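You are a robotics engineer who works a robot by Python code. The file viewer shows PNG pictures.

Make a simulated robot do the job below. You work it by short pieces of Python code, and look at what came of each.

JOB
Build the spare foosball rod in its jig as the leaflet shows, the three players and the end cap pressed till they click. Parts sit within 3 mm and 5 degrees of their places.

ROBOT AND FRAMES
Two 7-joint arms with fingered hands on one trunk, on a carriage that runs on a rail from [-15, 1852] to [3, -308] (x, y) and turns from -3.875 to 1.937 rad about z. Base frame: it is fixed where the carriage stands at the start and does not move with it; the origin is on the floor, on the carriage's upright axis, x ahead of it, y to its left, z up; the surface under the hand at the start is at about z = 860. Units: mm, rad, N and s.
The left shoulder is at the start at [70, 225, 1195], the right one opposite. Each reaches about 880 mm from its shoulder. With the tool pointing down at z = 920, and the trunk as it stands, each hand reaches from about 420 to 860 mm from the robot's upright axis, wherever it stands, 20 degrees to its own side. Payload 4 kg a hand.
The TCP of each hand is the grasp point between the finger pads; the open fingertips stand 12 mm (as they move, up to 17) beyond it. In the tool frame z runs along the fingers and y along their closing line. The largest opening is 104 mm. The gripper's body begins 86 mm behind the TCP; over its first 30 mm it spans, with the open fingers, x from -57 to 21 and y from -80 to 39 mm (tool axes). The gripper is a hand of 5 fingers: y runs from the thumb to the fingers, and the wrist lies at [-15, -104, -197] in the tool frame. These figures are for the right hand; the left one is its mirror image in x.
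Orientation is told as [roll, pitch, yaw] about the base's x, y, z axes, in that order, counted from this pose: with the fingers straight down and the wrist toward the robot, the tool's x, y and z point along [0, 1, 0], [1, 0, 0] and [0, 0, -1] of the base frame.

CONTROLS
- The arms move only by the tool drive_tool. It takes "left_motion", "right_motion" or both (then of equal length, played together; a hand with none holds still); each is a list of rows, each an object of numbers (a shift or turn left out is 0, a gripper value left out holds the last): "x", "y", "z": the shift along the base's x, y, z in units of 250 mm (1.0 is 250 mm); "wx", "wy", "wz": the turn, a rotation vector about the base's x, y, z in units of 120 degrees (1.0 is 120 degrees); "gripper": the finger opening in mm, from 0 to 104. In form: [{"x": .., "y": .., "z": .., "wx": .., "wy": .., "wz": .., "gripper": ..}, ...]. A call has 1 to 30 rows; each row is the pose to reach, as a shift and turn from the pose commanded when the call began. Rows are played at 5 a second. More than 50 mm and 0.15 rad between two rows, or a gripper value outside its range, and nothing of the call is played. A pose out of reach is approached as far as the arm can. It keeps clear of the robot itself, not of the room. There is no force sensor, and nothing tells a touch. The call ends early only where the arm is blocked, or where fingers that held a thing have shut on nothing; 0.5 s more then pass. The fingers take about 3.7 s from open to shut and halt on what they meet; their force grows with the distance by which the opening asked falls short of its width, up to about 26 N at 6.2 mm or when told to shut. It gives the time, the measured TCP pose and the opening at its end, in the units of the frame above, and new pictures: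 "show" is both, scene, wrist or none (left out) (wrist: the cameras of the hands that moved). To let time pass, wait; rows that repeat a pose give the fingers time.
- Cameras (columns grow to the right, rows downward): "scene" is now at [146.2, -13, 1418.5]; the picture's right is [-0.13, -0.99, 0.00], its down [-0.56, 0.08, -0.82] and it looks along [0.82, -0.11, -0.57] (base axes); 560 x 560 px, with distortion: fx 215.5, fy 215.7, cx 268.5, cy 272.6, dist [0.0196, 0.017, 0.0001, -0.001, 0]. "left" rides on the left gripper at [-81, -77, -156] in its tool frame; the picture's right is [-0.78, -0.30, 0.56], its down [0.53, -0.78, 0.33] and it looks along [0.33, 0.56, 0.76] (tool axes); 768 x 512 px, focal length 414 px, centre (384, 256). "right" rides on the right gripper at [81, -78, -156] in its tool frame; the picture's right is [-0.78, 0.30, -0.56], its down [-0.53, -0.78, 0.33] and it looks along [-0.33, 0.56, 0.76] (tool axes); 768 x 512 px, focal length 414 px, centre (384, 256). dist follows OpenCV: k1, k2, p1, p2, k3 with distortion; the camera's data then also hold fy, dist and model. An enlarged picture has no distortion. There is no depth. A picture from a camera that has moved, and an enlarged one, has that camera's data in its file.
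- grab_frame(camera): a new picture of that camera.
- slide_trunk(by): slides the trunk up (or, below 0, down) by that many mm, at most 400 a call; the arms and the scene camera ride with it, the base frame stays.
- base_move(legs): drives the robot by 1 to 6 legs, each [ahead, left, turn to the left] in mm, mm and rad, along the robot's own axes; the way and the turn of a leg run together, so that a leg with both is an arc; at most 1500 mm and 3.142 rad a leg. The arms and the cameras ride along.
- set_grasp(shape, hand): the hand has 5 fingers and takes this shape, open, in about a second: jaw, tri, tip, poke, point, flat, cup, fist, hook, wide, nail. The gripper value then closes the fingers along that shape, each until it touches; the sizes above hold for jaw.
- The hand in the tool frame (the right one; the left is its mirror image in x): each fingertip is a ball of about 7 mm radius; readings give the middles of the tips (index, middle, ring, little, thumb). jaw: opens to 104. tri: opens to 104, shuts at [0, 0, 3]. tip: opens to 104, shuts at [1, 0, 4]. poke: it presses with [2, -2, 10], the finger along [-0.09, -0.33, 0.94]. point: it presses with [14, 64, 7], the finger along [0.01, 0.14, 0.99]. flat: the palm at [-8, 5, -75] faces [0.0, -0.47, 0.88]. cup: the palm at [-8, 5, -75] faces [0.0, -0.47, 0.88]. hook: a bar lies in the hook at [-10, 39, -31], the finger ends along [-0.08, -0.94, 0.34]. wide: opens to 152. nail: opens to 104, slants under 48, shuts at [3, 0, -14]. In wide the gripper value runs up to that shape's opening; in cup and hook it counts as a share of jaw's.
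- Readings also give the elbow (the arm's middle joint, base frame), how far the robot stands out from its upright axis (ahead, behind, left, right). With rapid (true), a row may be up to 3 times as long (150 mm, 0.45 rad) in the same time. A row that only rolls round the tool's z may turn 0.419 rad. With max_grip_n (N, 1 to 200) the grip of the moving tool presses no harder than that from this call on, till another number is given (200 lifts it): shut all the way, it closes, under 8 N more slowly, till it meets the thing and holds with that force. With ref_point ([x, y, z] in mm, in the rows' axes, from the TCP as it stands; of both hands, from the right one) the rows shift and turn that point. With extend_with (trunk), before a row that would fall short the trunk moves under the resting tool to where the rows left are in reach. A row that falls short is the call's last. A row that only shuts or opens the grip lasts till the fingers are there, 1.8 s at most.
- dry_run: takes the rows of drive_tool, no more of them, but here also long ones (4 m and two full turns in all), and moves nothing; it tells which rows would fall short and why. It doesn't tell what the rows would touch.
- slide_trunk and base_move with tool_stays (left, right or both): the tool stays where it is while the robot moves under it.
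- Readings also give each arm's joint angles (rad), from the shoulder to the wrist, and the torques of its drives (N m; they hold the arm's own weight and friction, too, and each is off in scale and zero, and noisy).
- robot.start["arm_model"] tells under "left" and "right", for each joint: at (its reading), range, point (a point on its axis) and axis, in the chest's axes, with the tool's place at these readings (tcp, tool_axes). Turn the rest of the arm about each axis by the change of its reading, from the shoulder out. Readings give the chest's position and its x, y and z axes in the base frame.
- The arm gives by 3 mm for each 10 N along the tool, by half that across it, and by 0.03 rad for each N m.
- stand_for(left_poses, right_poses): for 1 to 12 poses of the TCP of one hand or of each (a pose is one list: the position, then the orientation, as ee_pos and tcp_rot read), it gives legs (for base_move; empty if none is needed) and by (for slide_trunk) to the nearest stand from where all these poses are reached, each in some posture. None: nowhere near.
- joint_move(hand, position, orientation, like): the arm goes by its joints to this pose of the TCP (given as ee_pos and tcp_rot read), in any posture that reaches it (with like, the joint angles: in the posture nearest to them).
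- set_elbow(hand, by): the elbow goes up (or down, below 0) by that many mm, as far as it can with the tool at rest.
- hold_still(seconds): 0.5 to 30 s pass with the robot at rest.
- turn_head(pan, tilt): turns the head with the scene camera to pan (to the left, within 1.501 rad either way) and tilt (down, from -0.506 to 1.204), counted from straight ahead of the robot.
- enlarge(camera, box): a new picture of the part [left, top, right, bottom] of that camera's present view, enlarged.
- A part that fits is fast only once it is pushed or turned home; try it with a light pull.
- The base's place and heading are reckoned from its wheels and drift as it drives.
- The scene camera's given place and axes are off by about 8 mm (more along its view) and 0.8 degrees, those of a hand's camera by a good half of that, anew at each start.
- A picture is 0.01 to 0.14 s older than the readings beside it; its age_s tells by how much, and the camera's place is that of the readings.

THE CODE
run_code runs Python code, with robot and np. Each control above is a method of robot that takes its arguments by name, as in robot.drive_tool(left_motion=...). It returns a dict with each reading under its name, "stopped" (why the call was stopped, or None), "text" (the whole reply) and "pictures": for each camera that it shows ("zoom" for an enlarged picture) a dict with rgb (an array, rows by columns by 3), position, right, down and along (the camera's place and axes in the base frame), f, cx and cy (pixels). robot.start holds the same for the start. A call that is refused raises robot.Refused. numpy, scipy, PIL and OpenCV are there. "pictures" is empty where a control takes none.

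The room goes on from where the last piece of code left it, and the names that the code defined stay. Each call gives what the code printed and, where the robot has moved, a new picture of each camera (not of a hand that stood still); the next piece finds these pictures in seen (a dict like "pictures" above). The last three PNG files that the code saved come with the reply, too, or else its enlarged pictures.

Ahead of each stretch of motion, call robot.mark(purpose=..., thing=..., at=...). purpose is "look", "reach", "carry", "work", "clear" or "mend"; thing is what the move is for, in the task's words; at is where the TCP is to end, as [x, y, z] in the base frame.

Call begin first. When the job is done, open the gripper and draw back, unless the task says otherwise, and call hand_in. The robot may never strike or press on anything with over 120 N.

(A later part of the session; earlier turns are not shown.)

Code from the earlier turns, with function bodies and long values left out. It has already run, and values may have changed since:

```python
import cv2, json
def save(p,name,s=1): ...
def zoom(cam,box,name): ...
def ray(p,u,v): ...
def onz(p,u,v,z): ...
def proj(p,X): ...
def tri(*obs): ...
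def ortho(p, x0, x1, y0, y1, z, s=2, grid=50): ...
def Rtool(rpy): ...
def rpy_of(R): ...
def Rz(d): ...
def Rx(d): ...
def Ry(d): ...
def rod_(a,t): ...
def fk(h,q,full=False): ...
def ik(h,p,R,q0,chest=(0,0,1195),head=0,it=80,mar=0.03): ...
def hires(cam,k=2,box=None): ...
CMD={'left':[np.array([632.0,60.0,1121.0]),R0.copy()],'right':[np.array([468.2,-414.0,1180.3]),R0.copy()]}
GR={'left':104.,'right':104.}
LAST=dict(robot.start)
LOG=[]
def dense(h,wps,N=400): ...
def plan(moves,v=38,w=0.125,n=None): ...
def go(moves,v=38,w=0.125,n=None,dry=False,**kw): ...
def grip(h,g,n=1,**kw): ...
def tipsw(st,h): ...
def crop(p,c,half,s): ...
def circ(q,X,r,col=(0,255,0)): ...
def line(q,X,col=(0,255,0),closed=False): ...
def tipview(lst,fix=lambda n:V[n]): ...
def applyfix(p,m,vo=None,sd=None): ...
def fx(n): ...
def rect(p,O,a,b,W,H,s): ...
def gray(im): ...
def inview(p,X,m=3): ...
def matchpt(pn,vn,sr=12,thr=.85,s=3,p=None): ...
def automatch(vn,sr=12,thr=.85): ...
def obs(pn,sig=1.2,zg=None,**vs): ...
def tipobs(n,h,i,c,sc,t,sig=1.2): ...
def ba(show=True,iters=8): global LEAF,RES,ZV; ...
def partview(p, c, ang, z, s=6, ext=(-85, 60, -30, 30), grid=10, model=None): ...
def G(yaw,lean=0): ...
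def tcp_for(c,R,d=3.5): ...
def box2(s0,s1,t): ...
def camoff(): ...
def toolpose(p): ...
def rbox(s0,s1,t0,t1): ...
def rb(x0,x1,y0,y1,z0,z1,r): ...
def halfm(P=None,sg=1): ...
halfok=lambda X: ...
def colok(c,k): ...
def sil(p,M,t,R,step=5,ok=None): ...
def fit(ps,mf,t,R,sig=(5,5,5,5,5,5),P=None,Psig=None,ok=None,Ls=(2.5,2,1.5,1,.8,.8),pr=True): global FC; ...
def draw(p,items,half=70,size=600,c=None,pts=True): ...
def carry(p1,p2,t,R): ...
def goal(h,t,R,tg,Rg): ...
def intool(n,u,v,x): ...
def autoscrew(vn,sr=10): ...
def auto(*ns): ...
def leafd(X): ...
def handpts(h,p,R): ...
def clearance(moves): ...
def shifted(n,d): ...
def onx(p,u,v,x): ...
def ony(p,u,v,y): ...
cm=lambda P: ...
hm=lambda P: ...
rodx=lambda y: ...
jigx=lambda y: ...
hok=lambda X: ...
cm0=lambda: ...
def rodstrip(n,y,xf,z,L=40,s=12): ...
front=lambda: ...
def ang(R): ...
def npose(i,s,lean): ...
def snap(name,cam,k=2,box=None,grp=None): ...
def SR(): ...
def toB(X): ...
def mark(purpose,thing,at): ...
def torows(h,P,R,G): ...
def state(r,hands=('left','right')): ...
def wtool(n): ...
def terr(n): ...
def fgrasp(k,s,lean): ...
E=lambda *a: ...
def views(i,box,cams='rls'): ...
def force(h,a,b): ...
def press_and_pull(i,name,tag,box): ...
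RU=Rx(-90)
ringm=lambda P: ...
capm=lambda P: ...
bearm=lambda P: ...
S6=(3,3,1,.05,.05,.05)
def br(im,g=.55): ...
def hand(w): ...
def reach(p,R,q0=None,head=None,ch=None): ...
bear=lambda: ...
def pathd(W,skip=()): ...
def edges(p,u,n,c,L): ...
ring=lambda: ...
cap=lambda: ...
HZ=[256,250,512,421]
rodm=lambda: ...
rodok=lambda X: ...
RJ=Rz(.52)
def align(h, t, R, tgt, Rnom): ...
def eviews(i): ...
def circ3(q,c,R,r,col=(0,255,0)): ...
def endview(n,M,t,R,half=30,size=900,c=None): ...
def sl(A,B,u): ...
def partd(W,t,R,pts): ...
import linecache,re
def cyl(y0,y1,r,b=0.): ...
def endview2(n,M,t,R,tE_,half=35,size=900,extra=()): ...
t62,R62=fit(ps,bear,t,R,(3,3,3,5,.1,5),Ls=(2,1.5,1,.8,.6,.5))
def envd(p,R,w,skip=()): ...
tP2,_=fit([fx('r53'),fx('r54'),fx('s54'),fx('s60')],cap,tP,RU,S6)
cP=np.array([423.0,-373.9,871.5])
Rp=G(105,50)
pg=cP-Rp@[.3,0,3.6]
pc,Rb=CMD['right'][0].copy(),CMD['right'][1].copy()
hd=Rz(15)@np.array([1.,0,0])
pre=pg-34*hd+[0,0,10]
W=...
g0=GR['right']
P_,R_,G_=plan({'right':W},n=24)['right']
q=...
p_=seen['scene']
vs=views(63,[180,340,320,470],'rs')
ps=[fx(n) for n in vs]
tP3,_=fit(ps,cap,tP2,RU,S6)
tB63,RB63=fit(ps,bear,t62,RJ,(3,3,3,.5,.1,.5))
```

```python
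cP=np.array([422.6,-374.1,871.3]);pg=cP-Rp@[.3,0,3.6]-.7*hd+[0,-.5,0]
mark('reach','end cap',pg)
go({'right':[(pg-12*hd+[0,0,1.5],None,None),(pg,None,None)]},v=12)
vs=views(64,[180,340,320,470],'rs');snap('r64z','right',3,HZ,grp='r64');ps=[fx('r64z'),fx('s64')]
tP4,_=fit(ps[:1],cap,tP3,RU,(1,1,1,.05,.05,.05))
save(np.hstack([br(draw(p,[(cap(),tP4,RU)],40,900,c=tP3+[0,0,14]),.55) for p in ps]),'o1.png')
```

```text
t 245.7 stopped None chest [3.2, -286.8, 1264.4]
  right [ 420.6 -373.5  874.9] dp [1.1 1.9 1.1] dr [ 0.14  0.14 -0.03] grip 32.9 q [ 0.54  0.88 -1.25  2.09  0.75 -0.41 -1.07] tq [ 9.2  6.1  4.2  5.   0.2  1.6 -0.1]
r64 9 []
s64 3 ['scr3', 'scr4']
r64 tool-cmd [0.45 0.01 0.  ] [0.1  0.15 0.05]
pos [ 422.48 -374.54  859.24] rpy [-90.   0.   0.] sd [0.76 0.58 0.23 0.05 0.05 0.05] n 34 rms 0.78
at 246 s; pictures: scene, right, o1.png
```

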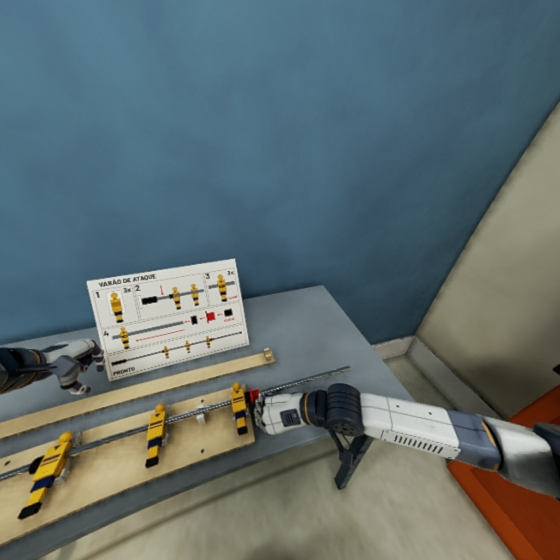

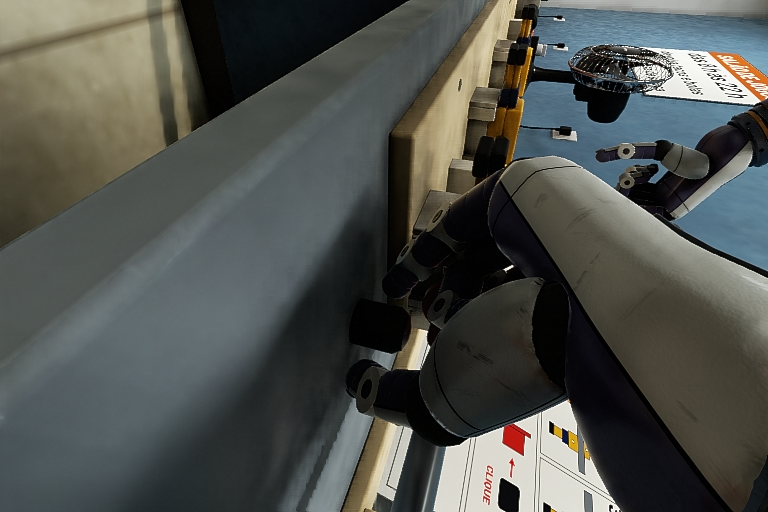

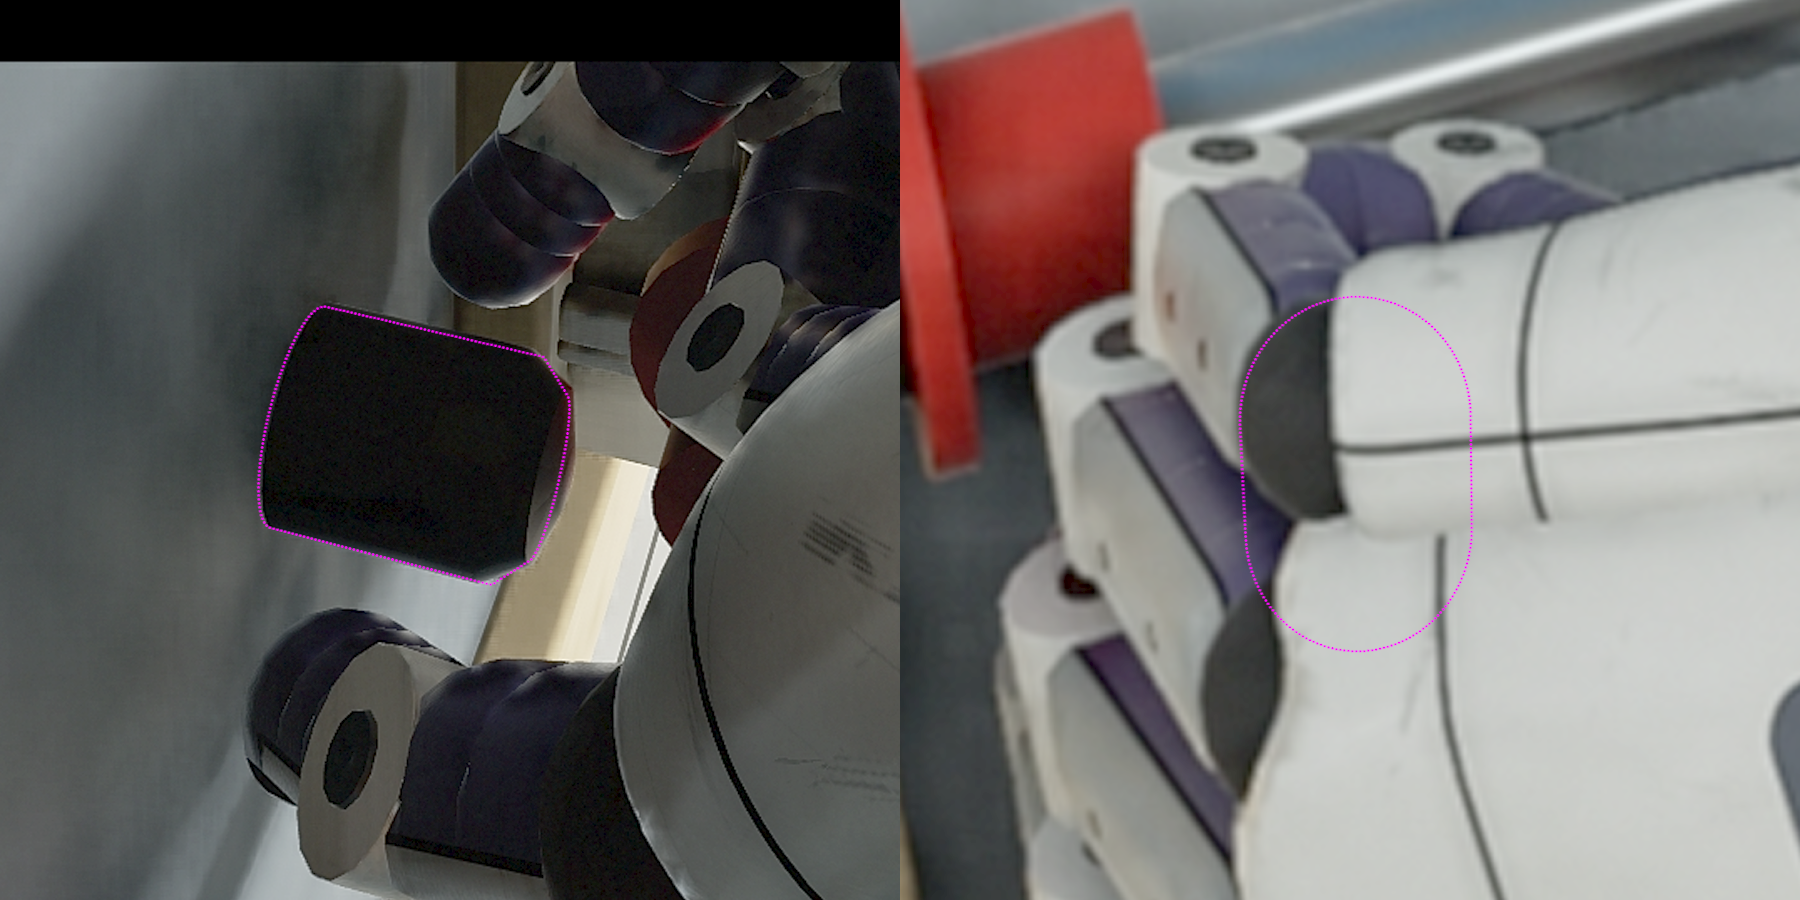

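```python
mark('reach','end cap',pg)
grip('right',14,max_grip_n=14)
vs=views(65,[180,340,320,470],'rs');snap('r65z','right',3,HZ,grp='r65');ps=[fx('r65z'),fx('s65')]
t65,R65=fit(ps[:1],cap,tP4,RU,(1,1,1,2,2,.05))
print(LAST['right_fingertips'])
save(br(draw(ps[0],[(cap(),t65,R65)],40,900,c=tP3+[0,0,14]),.55),'o1.png')
tE=np.array([440.1,-631.8,902.0])
pT,RT=align('right',t65,RU,tE-RJ[:,1]*6,G(.5,-40));print(pT)
pc=CMD['right'][0].copy()
W=[(pc-7*hd+[0,0,3.5],Rp,None),(pc-28*hd+[0,-4,13],sl(Rp,RT,.03),None),(np.array([388,-480,912.]),sl(Rp,RT,.35),None),(np.array([392,-610,916.]),sl(Rp,RT,.75),None),(np.array([412,-660,912.]),sl(Rp,RT,.95),None),(pT+[-2,-8,1],RT,None),(pT,RT,None)]
ONROD=[(-361.5,-337,12)];SK=('cap',)
partd(W,t65,RU,cap()[0][0][::3])
go({'right':W},dry=True)
```

```text
t 247.3 stopped None chest [3.2, -286.9, 1264.4]
  right [ 420.4 -373.6  874.7] dp [0.9 1.8 0.9] dr [ 0.14  0.14 -0.14] grip 18.4 q [ 0.54  0.88 -1.25  2.09  0.75 -0.41 -1.07] tq [ 9.   5.5  4.5  5.1  0.1  1.5 -0. ]
r65 9 []
s65 3 ['scr3', 'scr4']
r65 tool-cmd [ 0.35 -0.27 -0.2 ] [0.11 0.18 0.03]
pos [ 421.85 -373.34  860.4 ] rpy [-91.4   -1.62   0.02] sd [0.84 0.74 0.27 1.72 1.81 0.05] n 15 rms 0.91
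[[0.5, 14.8, 2.5], [-7.7, -3.2, -54.2], [-23.4, -7.1, -61.4], [-35.8, -7.8, -67.6], [1.2, -15.1, 1.7]]
[ 438.862 -651.26   904.872]
[ 416. -376.  876.] rod 13.8 [np.float64(12.5)] tab 2.8 (np.float64(11.1), 'table') 0.40 [ 261. -507.  917.]
[ 407. -379.  880.] rod 17.0 [np.float64(16.4)] tab 7.0 (np.float64(15.5), 'table') 0.37 [ 252. -509.  922.]
[ 393. -385.  886.] rod 26.3 [np.float64(28.1)] tab 12.8 (np.float64(22.3), 'table') 0.32 [ 235. -511.  930.]
[ 391. -393.  890.] rod 26.8 [np.float64(33.8)] tab 16.8 (np.float64(26.0), 'table') 0.30 [ 231. -515.  936.]
[ 390. -403.  895.] rod 27.2 [np.float64(41.4)] tab 20.5 (np.float64(29.2), 'rod') 0.29 [ 226. -519.  944.]
[ 390. -414.  899.] rod 27.7 [np.float64(51.1)] tab 24.0 (np.float64(30.5), 'rod') 0.28 [ 222. -523.  952.]
[ 389. -426.  902.] rod 28.3 [np.float64(61.5)] tab 27.1 (np.float64(32.0), 'rod') 0.28 [ 219. -527.  961.]
[ 389. -439.  906.] rod 28.9 [np.float64(72.0)] tab 29.9 (np.float64(31.6), 'rod') 0.28 [ 216. -532.  970.]
[ 388. -452.  908.] rod 29.6 [np.float64(83.3)] tab 32.2 (np.float64(31.2), 'rod') 0.28 [ 214. -538.  980.]
[ 388. -465.  910.] rod 30.1 [np.float64(94.9)] tab 33.9 (np.float64(30.9), 'rod') 0.28 [ 214. -544.  989.]
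[ 388. -477.  912.] rod 30.4 [np.float64(106.5)] tab 35.0 (np.float64(30.4), 'rod') 0.29 [ 214. -550.  997.]
[ 388. -490.  913.] rod 30.5 [np.float64(118.2)] tab 35.5 (np.float64(29.7), 'rod') 0.31 [ 216. -557. 1005.]
[ 388. -503.  913.] rod 30.5 [np.float64(130.6)] tab 36.1 (np.float64(29.0), 'rod') 0.32 [ 218. -565. 1012.]
[ 388. -517.  914.] rod 30.4 [np.float64(143.5)] tab 36.7 (np.float64(28.2), 'rod') 0.34 [ 220. -573. 1020.]
[ 389. -531.  914.] rod 30.4 [np.float64(156.8)] tab 37.3 (np.float64(27.3), 'rod') 0.36 [ 224. -582. 1028.]
[ 389. -545.  915.] rod 30.4 [np.float64(170.3)] tab 38.0 (np.float64(26.3), 'rod') 0.38 [ 228. -592. 1035.]
[ 389. -559.  915.] rod 30.1 [np.float64(183.8)] tab 38.6 (np.float64(25.3), 'rod') 0.41 [ 233. -602. 1043.]
[ 390. -572.  916.] rod 29.8 [np.float64(197.1)] tab 39.2 (np.float64(24.2), 'rod') 0.43 [ 239. -613. 1050.]
[ 391. -585.  916.] rod 29.5 [np.float64(209.9)] tab 39.8 (np.float64(23.0), 'rod') 0.46 [ 245. -623. 1057.]
[ 391. -598.  916.] rod 29.2 [np.float64(222.2)] tab 40.2 (np.float64(21.7), 'rod') 0.49 [ 252. -634. 1064.]
[ 392. -609.  916.] rod 28.7 [np.float64(233.5)] tab 40.6 (np.float64(20.4), 'rod') 0.52 [ 259. -644. 1070.]
[ 393. -621.  916.] rod 27.6 [np.float64(245.1)] tab 40.9 (np.float64(18.6), 'rod') 0.55 [ 267. -656. 1076.]
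[ 396. -633.  915.] rod 26.3 [np.float64(257.6)] tab 40.9 (np.float64(15.6), 'rod') 0.58 [ 277. -668. 1081.]
[ 399. -645.  915.] rod 24.9 [np.float64(269.4)] tab 40.7 (np.float64(13.2), 'rod') 0.62 [ 288. -681. 1085.]
[ 404. -655.  914.] rod 21.4 [np.float64(278.7)] tab 40.3 (np.float64(14.3), 'rod') 0.66 [ 300. -691. 1088.]
[ 410. -660.  912.] rod 19.2 [np.float64(283.8)] tab 39.5 (np.float64(15.3), 'rod') 0.69 [ 312. -698. 1090.]
[ 419. -660.  910.] rod 14.5 [np.float64(284.5)] tab 37.7 (np.float64(13.2), 'rod') 0.72 [ 328. -700. 1091.]
[ 435. -659.  907.] rod 13.9 [np.float64(284.4)] tab 34.3 (np.float64(15.7), 'rod') 0.77 [ 349. -702. 1090.]
[ 438. -655.  905.] rod 10.2 [np.float64(280.3)] tab 32.9 (np.float64(14.2), 'rod') 0.77 [ 353. -698. 1088.]
[ 439. -651.  905.] rod 6.4 [np.float64(276.2)] tab 32.6 (np.float64(11.3), 'rod') 0.76 [ 353. -694. 1088.]
24 rows; every row is in reach
right fingertips at the last pose, as now bent (base frame): [[455.0, -648.0, 903.0], [436.0, -691.0, 941.0], [433.0, -708.0, 936.0], [432.0, -721.0, 933.0], [425.0, -648.0, 904.0]]
at 247 s; pictures: scene, right, o1.png
```

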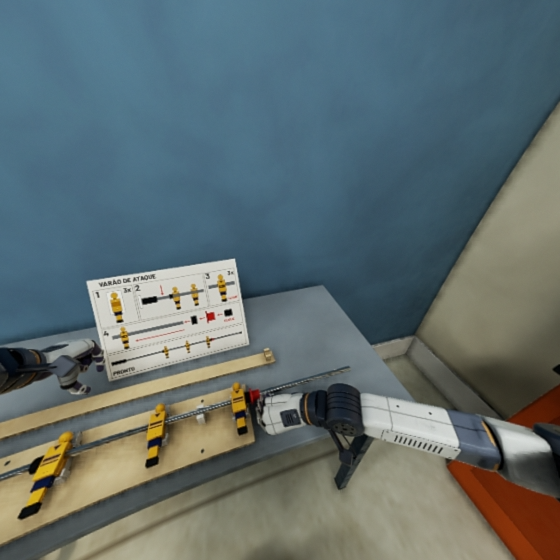

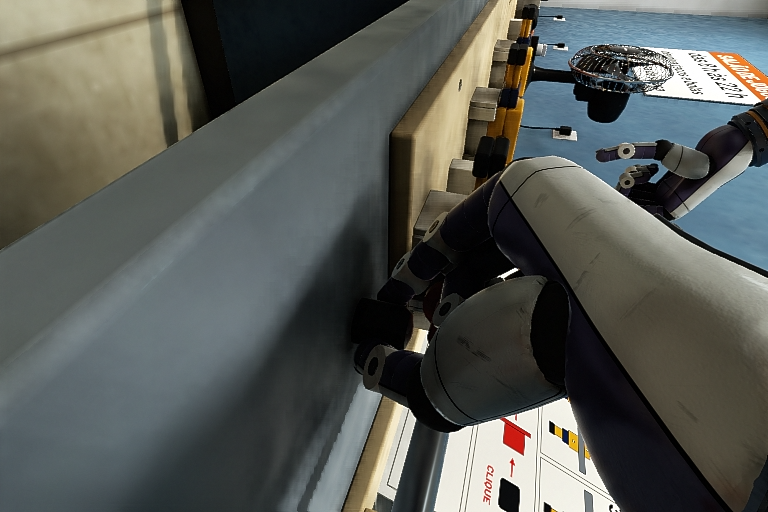

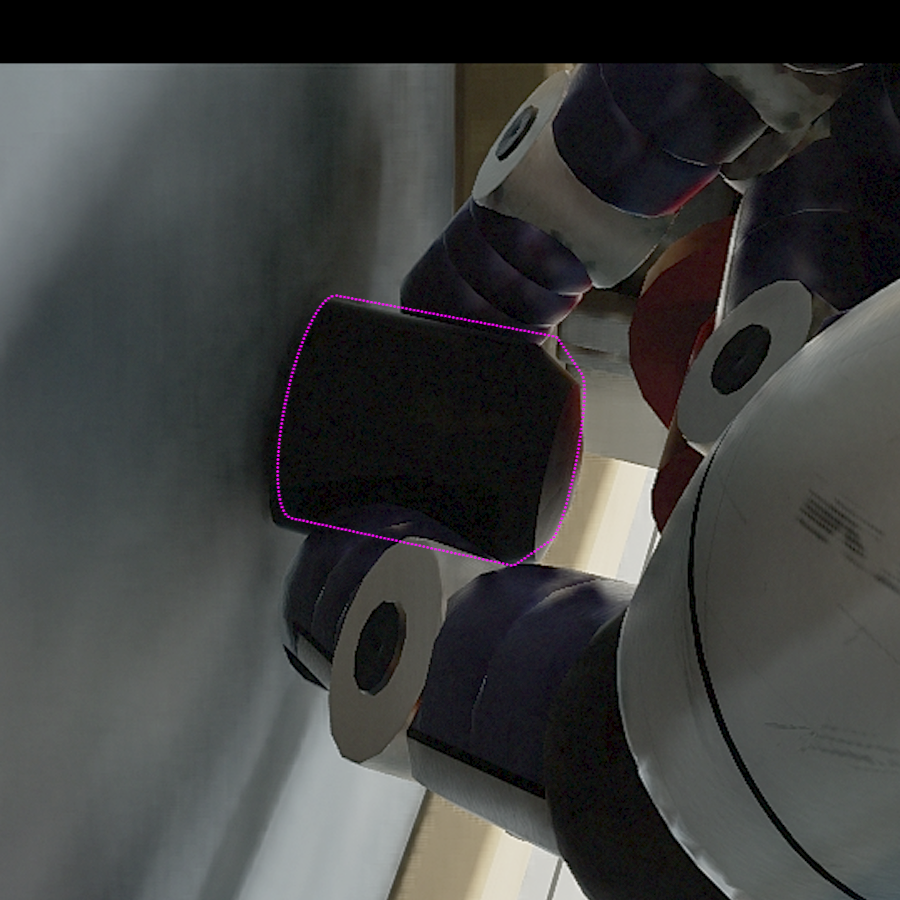

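```python
mark('carry','end cap',pT)
go({'right':W})
vs=eviews(66);ps=[fx(n) for n in vs]
t,R=carry(fx('r65z'),fx('r66z'),t65,RU);print(t)
t66,R66=fit(ps,cap,t,R,(3,3,3,5,.1,5),Ls=(2,1.5,1,.8,.6,.5));print(R66[:,1])
tE6,_=fit(ps,rodm,tE,RJ,(2,2,2,.2,.1,.2),ok=rodok,Ls=(1.5,1,.8,.6,.5))
print(LAST['right_fingertips'])
save(np.hstack([endview2(n,cap(),t66,R66,tE6,30) for n in vs]),'o1.png')
```

```text
t 252.5 stopped None chest [3.1, -286.8, 1264.4]
  right [ 440.1 -651.9  905. ] dp [ 1.2 -0.7  0.1] dr [-0.06 -0.06 -0.11] grip 18.3 q [ 0.41  1.36 -0.92  1.76  2.2  -0.42 -0.22] tq [ 8.  17.6  5.9  1.6  0.4  0.8 -0.1]
r66 3 []
s66 55 ['scr3', 'scr4']
r66 tool-cmd [ 0.7   1.09 -0.28] [-0.09 -0.02 -0.08]
[ 441.207 -636.916  901.936]
pos [ 440.43 -636.9   901.79] rpy [-177.24   74.96 -176.27] sd [0.29 0.11 0.52 1.64 0.1  1.11] n 83 rms 0.58
[-0.019  1.    -0.013]
pos [ 440.72 -631.85  901.11] rpy [-0.03  0.    0.54] sd [0.17 0.14 0.33 0.19 0.1  0.16] n 138 rms 0.53
[[0.5, 14.8, 2.5], [-8.5, -2.2, -57.5], [-25.6, -3.6, -65.4], [-37.9, -6.2, -70.5], [0.8, -15.4, 2.5]]
at 252 s; pictures: scene, right, o1.png
```

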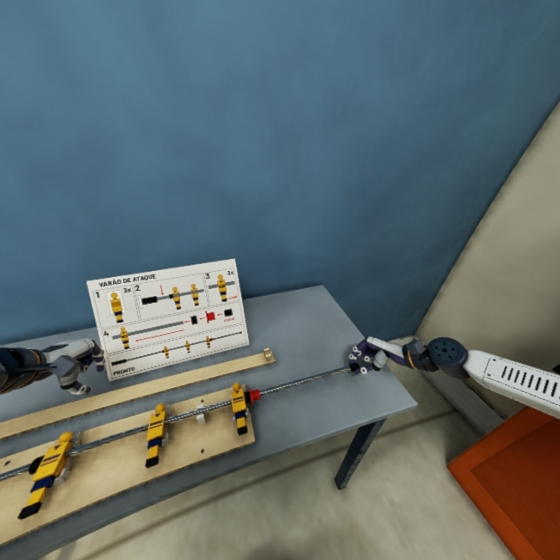

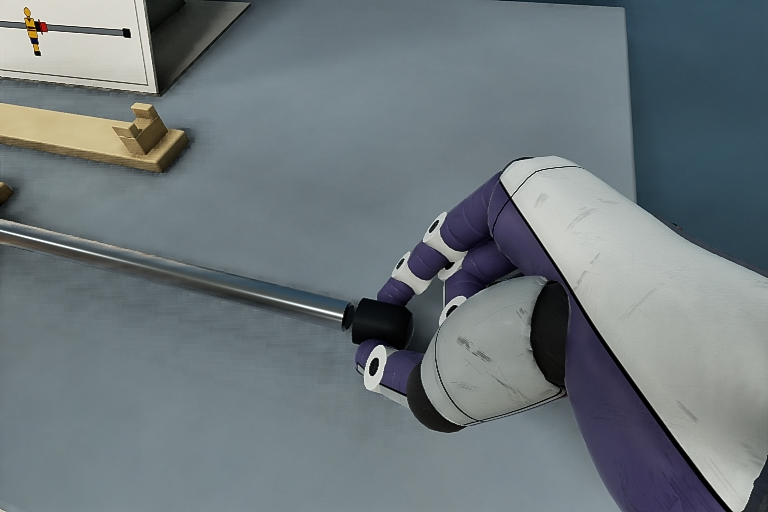

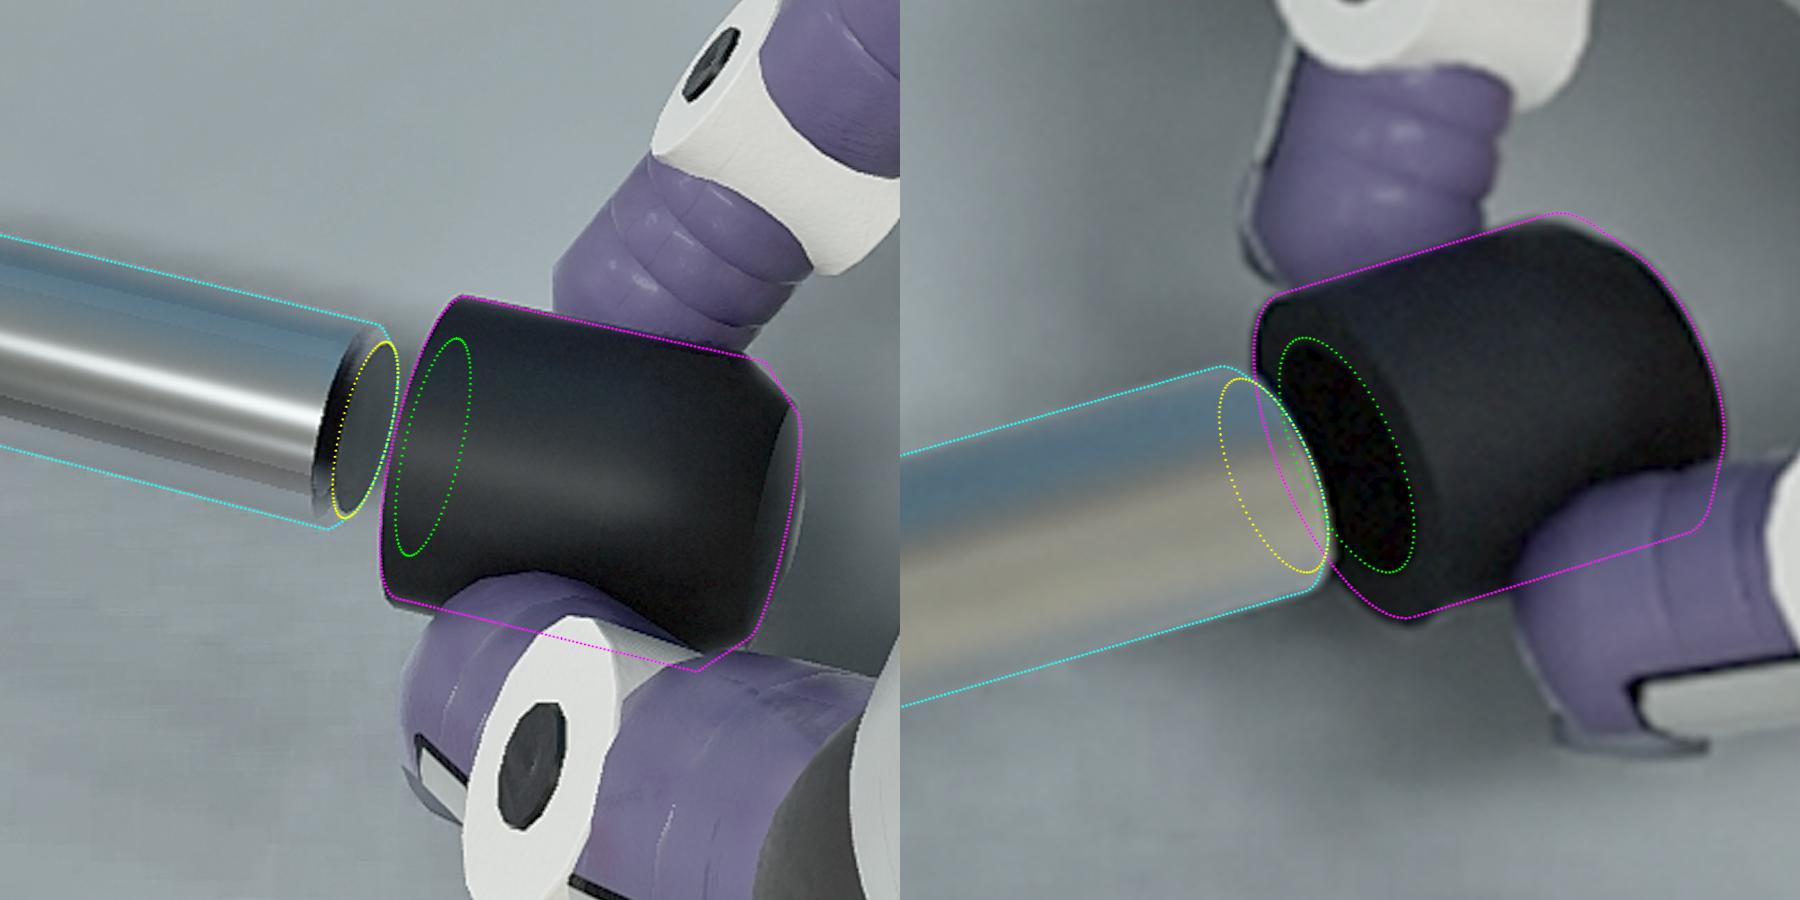

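```python
p0=CMD['right'][0].copy();i0=len(LOG)-1;iF=i0
pA=p0+[.3,3,-.3];pB=pA+RJ[:,1]*13
mark('carry','end cap',pB)
go({'right':[(pA,None,None),(pB,None,None)]},v=2.8)
print(force('right',LOG[i0],LOG[-1]))
vs=eviews(67);ps=[fx(n) for n in vs]
t,R=carry(fx('r66z'),fx('r67z'),t66,R66);print(t)
t67,R67=fit(ps,cap,t,R,(3,3,3,5,.1,5),Ls=(2,1.5,1,.8,.6,.5));print(R67[:,1])
print(LAST['right_fingertips'])
save(np.hstack([endview2(n,cap(),t67,R67,tE6,30) for n in vs]),'o1.png')
```

```text
t 254.6 stopped None chest [3.2, -286.9, 1264.4]
  right [ 440.1 -634.   904.3] dp [ 1.   1.2 -0.3] dr [-0.06 -0.06 -0.11] grip 18.4 q [ 0.44  1.35 -0.96  1.79  2.11 -0.39 -0.13] tq [ 8.7 15.7  5.8  1.9  0.2  0.9 -0. ]
[-2.6 -2.4  2.6]
r67 3 []
s67 55 ['scr3', 'scr4']
r67 tool-cmd [ 0.06  1.   -0.43] [-0.13 -0.1  -0.14]
[ 439.991 -620.998  901.315]
pos [ 440.35 -620.99  901.36] rpy [-178.18   75.06 -176.85] sd [0.31 0.13 0.57 1.69 0.1  1.08] n 81 rms 0.55
[-0.024  1.    -0.008]
[[0.5, 14.8, 2.5], [-8.5, -2.2, -57.5], [-25.6, -3.6, -65.4], [-37.9, -6.2, -70.5], [-0.1, -13.5, 1.9]]
at 255 s; pictures: scene, right, o1.png
```

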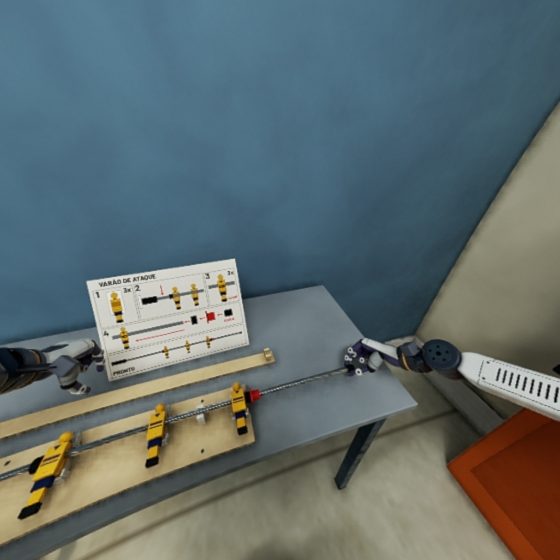

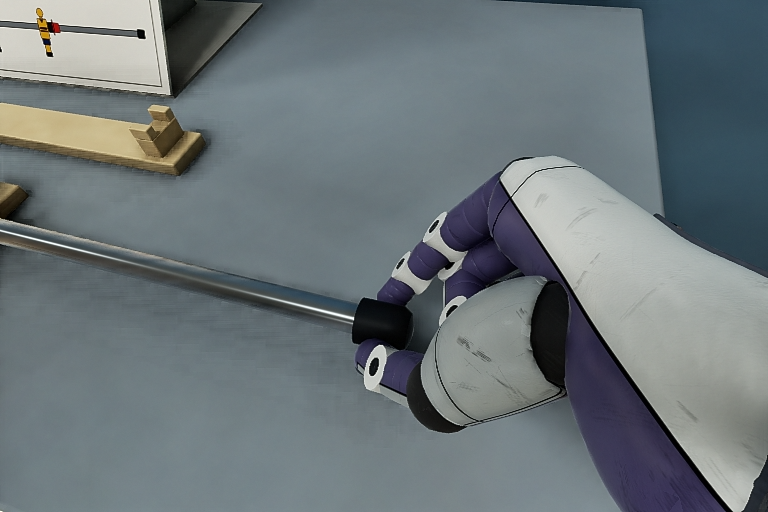

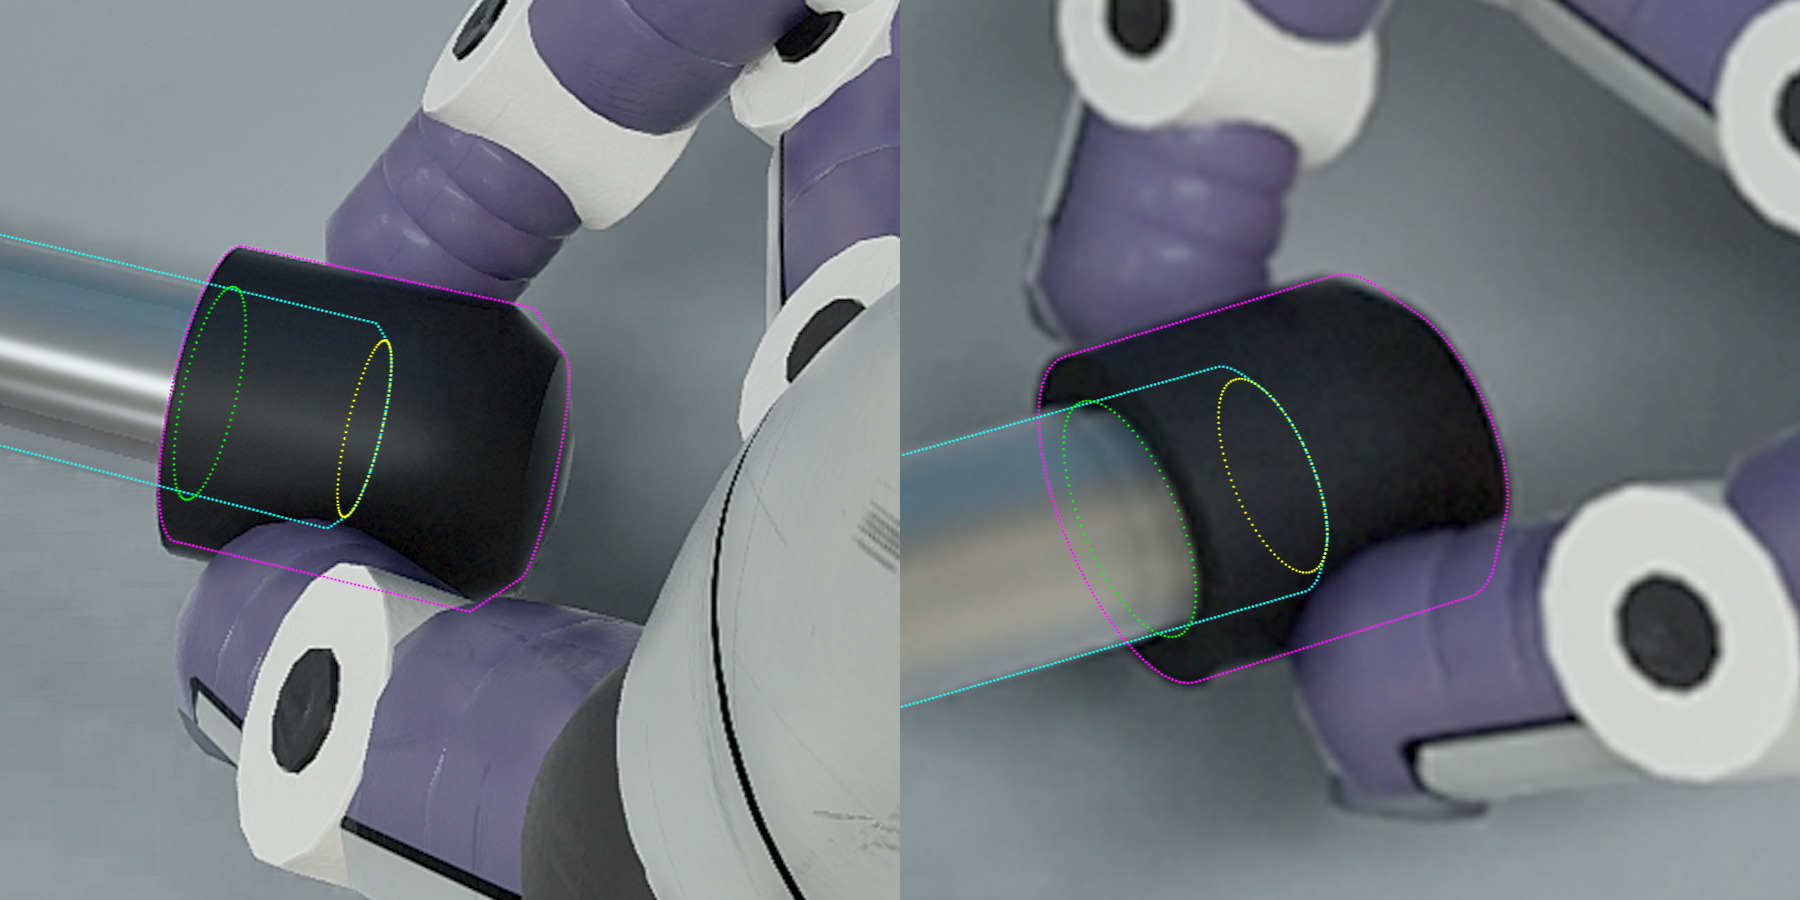

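```python
pS=CMD['right'][0].copy();iF=len(LOG)-1
def capstate(i,tprev,Rprev,prev):
    global vs,ps
    vs=eviews(i);ps=[fx(n) for n in vs]
    t,R=carry(fx(prev),fx('r%dz'%i),tprev,Rprev);print('carried',t)
    return t,R
pB=pS+RJ[:,1]*11+[0,0,-.6]
mark('work','end cap',pB)
go({'right':[(pB,None,None)]},v=2.5,max_grip_n=22)
print(force('right',LOG[iF],LOG[-1]),LAST['right_fingertips'])
t,R=capstate(68,t67,R67,'r67z')
t68,R68=fit(ps,cap,t,R,(3,3,3,5,.1,5),Ls=(3,2,1.5,1,.8,.6,.5));print(R68[:,1])
save(np.hstack([endview2(n,cap(),t68,R68,tE6,32) for n in vs]),'o1.png')
```

```text
t 256.5 stopped None chest [2.1, -286.7, 1265.4]
  right [ 440.  -627.2  906.1] dp [ 1.  -3.   2.1] dr [-0.18 -0.29 -0.34] grip 18.0 q [ 0.45  1.35 -0.97  1.82  2.05 -0.37 -0.07] tq [ 6.4  9.8  3.8  4.3  0.5 -0.1 -0. ]
[-1.2 -8.9  5.8] [[1.5, 12.9, 2.9], [-9.1, -1.7, -58.8], [-25.6, -3.6, -65.4], [-37.0, -6.2, -70.3], [1.5, -13.7, 1.4]]
r68 3 []
s68 55 ['scr3', 'scr4']
r68 tool-cmd [ 0.69 -2.78  2.95] [-0.22 -0.39 -0.23]
carried [ 440.915 -613.765  904.113]
pos [ 437.77 -617.29  904.7 ] rpy [-174.41   75.27 -173.34] sd [0.58 0.47 1.1  3.86 0.1  2.17] n 54 rms 0.56
[-0.022  0.999 -0.025]
at 257 s; pictures: scene, right, o1.png
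```

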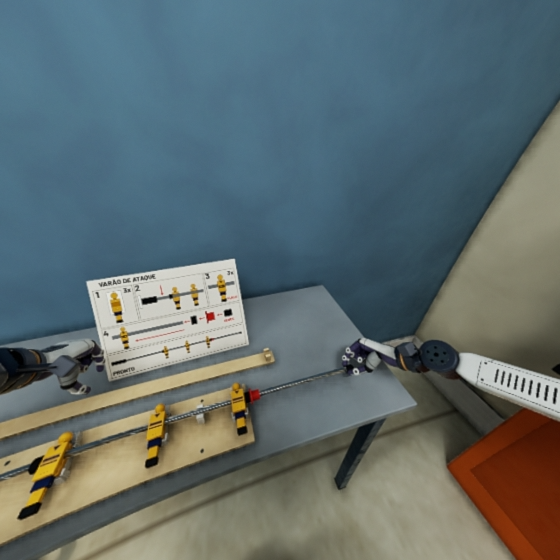

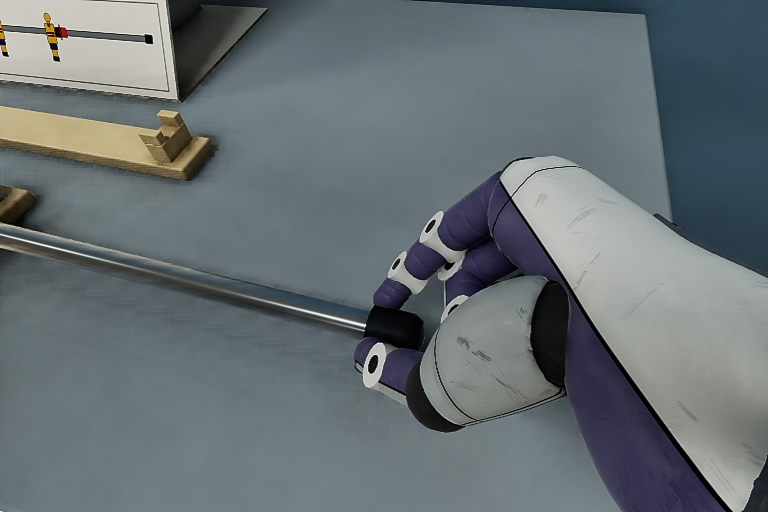

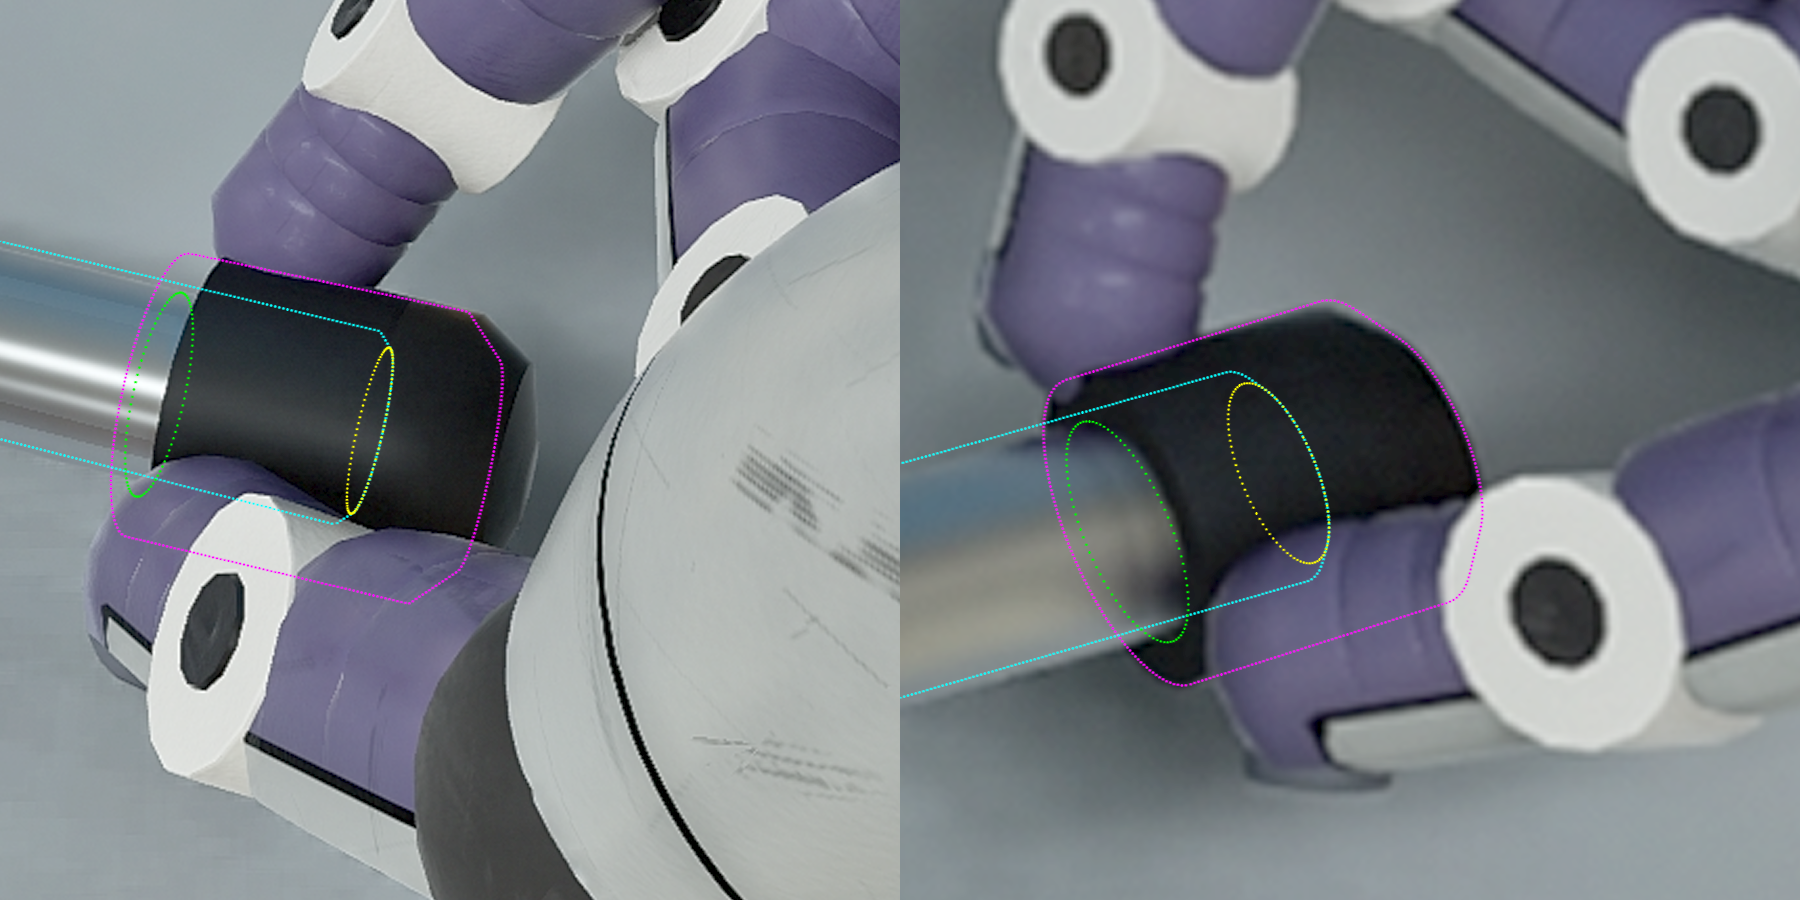

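```python
cap2m=lambda P:[(np.vstack([cyl(-P[0],0,P[1]),cyl(-P[2],-5,P[3]),cyl(-P[2]-P[4]*.7,-5,P[3]*.55),cyl(-P[2]-P[4],-5,.5)]),'k')]
def mk(n):
    p=fx(n);im=cv2.GaussianBlur(p['rgb'].astype(np.float32),(0,0),2);pur=(im[...,2]>im[...,1]*1.22)&(im[...,0]>im[...,1]*1.0)&(im[...,2]>35)
    p['pur']=pur;return p
for i,(t_,R_) in {66:(t66,R66),67:(t67,R67)}.items():
    r=fit([fx('r%dz'%i),fx('s%dz'%i)],cap2m,t_,R_,(1,1,1,1,.1,1),P=np.array([19.5,10.3,23,7.8,1.]),Psig=[1,.5,1,1,.5],Ls=(1,.8,.6,.5));print(r[2])
P2c=r[2];cap2=lambda:cap2m(P2c)
t68,R68=fit(ps,cap2,[440.5,-619.2,901.1],RJ,(1,2,1,1,.1,1),Ls=(1,.8,.6,.5))
save(np.hstack([endview2(n,cap2(),t68,R68,tE6,26) for n in vs]),'o1.png')
for i,l in enumerate(LOG):
    if l.get('right_grip_width',99)<6 or l.get('left_grip_width',99)<6: print(i,l['t'],l['right_grip_width'],l['right_fingertips'][0],l['right_fingertips'][4],l['left_grip_width'],l['left_fingertips'][0],l['left_fingertips'][4])
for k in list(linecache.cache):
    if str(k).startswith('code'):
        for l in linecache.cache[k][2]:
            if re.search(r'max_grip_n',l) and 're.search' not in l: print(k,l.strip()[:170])
```

```text
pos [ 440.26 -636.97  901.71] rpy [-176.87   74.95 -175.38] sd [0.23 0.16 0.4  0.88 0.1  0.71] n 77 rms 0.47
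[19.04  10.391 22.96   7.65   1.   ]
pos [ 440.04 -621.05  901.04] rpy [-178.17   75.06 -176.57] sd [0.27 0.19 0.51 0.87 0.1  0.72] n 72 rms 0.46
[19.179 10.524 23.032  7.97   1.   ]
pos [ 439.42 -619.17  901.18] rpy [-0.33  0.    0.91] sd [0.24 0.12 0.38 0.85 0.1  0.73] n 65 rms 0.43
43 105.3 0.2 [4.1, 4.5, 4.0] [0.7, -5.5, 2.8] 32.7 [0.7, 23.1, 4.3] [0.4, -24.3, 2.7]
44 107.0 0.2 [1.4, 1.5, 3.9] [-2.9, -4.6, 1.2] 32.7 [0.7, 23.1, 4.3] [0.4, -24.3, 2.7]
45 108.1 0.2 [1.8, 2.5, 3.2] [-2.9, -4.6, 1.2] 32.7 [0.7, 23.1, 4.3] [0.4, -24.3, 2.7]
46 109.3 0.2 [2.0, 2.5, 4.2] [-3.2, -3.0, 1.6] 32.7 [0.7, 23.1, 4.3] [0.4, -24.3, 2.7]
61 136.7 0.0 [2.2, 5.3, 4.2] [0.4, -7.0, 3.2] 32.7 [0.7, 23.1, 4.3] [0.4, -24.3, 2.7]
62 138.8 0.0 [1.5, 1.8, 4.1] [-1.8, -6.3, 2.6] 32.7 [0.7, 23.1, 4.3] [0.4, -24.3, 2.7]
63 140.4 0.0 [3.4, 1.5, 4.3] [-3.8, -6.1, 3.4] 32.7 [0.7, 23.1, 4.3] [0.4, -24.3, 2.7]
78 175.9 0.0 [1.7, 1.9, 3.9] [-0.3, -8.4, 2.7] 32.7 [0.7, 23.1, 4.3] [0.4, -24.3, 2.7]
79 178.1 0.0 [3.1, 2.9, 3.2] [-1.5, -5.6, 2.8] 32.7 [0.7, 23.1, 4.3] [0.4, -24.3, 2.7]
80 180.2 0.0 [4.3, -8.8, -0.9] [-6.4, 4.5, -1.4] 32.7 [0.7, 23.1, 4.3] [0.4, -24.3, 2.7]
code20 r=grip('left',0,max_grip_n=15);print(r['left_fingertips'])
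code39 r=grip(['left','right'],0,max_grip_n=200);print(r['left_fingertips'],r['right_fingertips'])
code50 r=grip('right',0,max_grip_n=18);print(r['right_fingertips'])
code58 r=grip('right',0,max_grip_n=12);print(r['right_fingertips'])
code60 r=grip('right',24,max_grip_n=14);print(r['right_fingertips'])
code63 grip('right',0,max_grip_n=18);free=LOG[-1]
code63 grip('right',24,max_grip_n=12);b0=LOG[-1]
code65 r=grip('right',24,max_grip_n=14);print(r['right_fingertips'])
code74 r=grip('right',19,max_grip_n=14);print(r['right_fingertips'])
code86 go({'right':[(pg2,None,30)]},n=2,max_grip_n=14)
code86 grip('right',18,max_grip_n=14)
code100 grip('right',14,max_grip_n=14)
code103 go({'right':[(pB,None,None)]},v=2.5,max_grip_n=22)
at 257 s; pictures: o1.png
```

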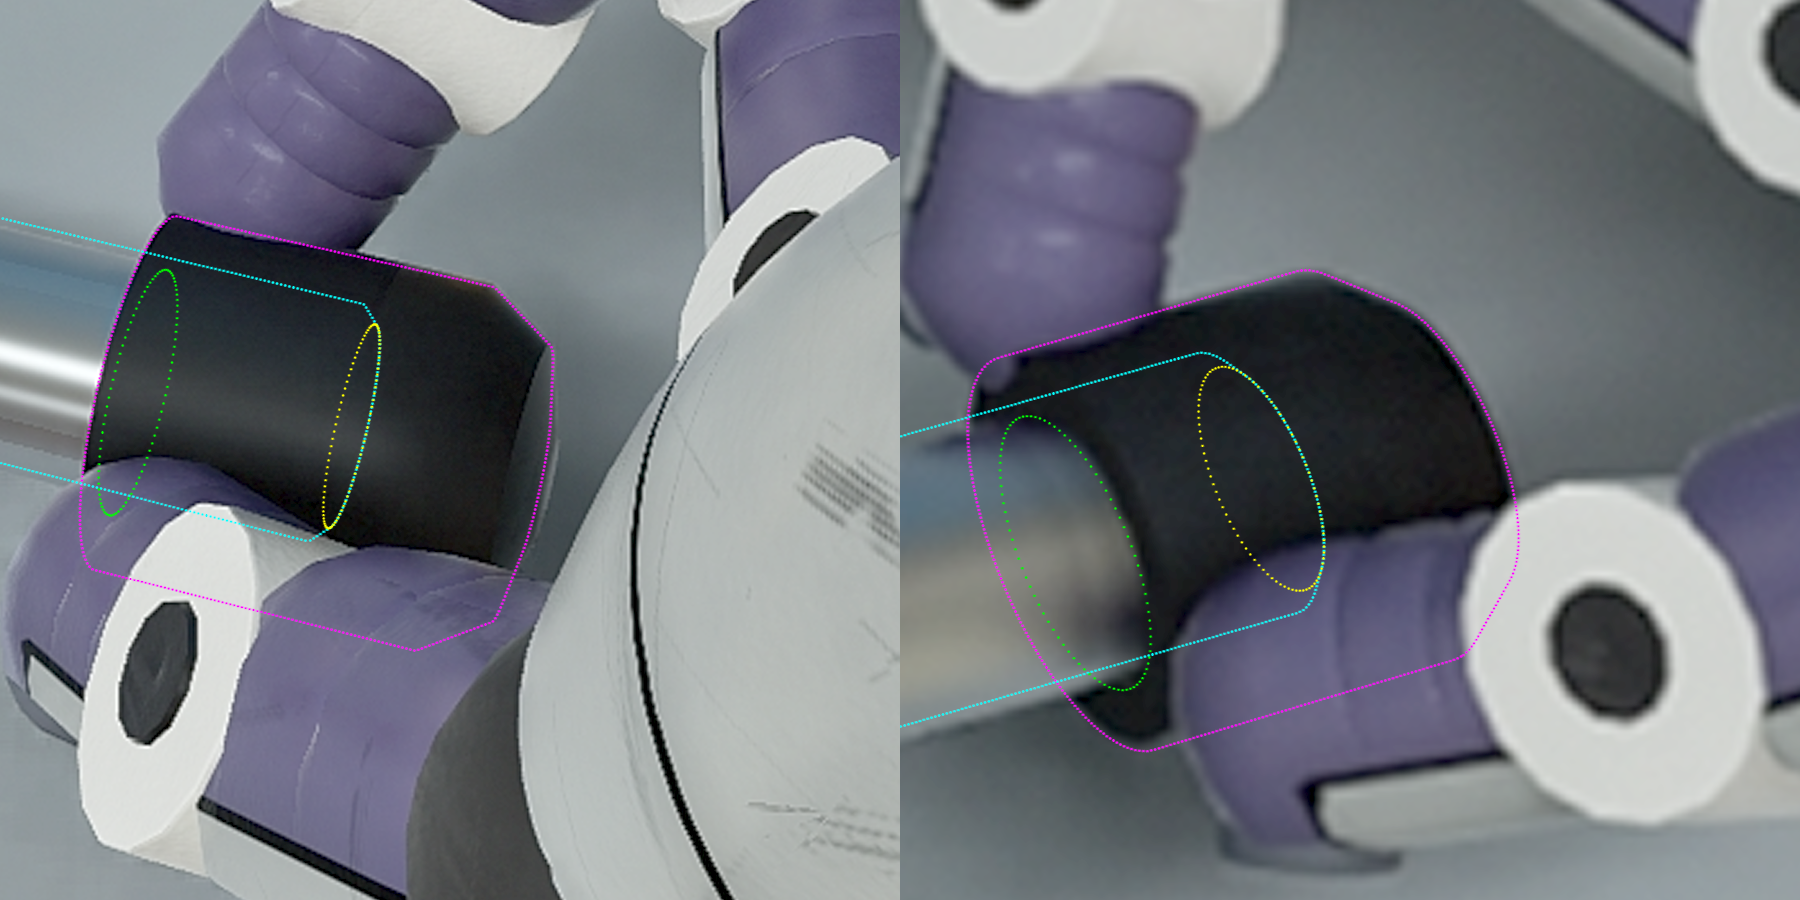

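```python
pB2=CMD['right'][0]-RJ[:,1]*7.5+[0,0,.4]
mark('work','end cap',pB2)
go({'right':[(pB2,None,None)]},v=2.5,max_grip_n=12)
print(force('right',LOG[iF],LOG[-1]),LAST['right_fingertips'])
t,R=capstate(69,t68,R68,'r68z')
t69,R69=fit(ps,cap2,[440.2,-620.5,901.1],RJ,(1,3,1,1,.1,1),Ls=(2.5,2,1.5,1,.8,.6,.5))
save(np.hstack([endview2(n,cap2(),t69,R69,tE6,26) for n in vs]),'o1.png')
```

```text
t 258.1 stopped None chest [2.9, -285.7, 1263.8]
  right [ 439.9 -630.   906.3] dp [0.8 1.7 1.9] dr [-0.01 -0.17  0.  ] grip 18.2 q [ 0.44  1.35 -0.96  1.81  2.09 -0.38 -0.11] tq [ 6.4 15.6  4.4  0.4 -0.3  0.4 -0.2]
[1.2 1.4 4.2] [[0.8, 14.4, 3.2], [-9.1, -1.7, -58.8], [-25.6, -3.6, -65.4], [-36.8, -4.9, -70.4], [2.9, -15.0, 1.2]]
r69 3 []
s69 56 ['scr3', 'scr4']
r69 tool-cmd [-0.09  2.69  2.89] [-0.   -0.19 -0.01]
carried [ 438.652 -621.17   901.543]
pos [ 439.05 -619.47  901.66] rpy [-0.03  0.   -0.37] sd [0.22 0.12 0.37 0.85 0.1  0.71] n 67 rms 0.29
at 258 s; pictures: scene, o1.png
```

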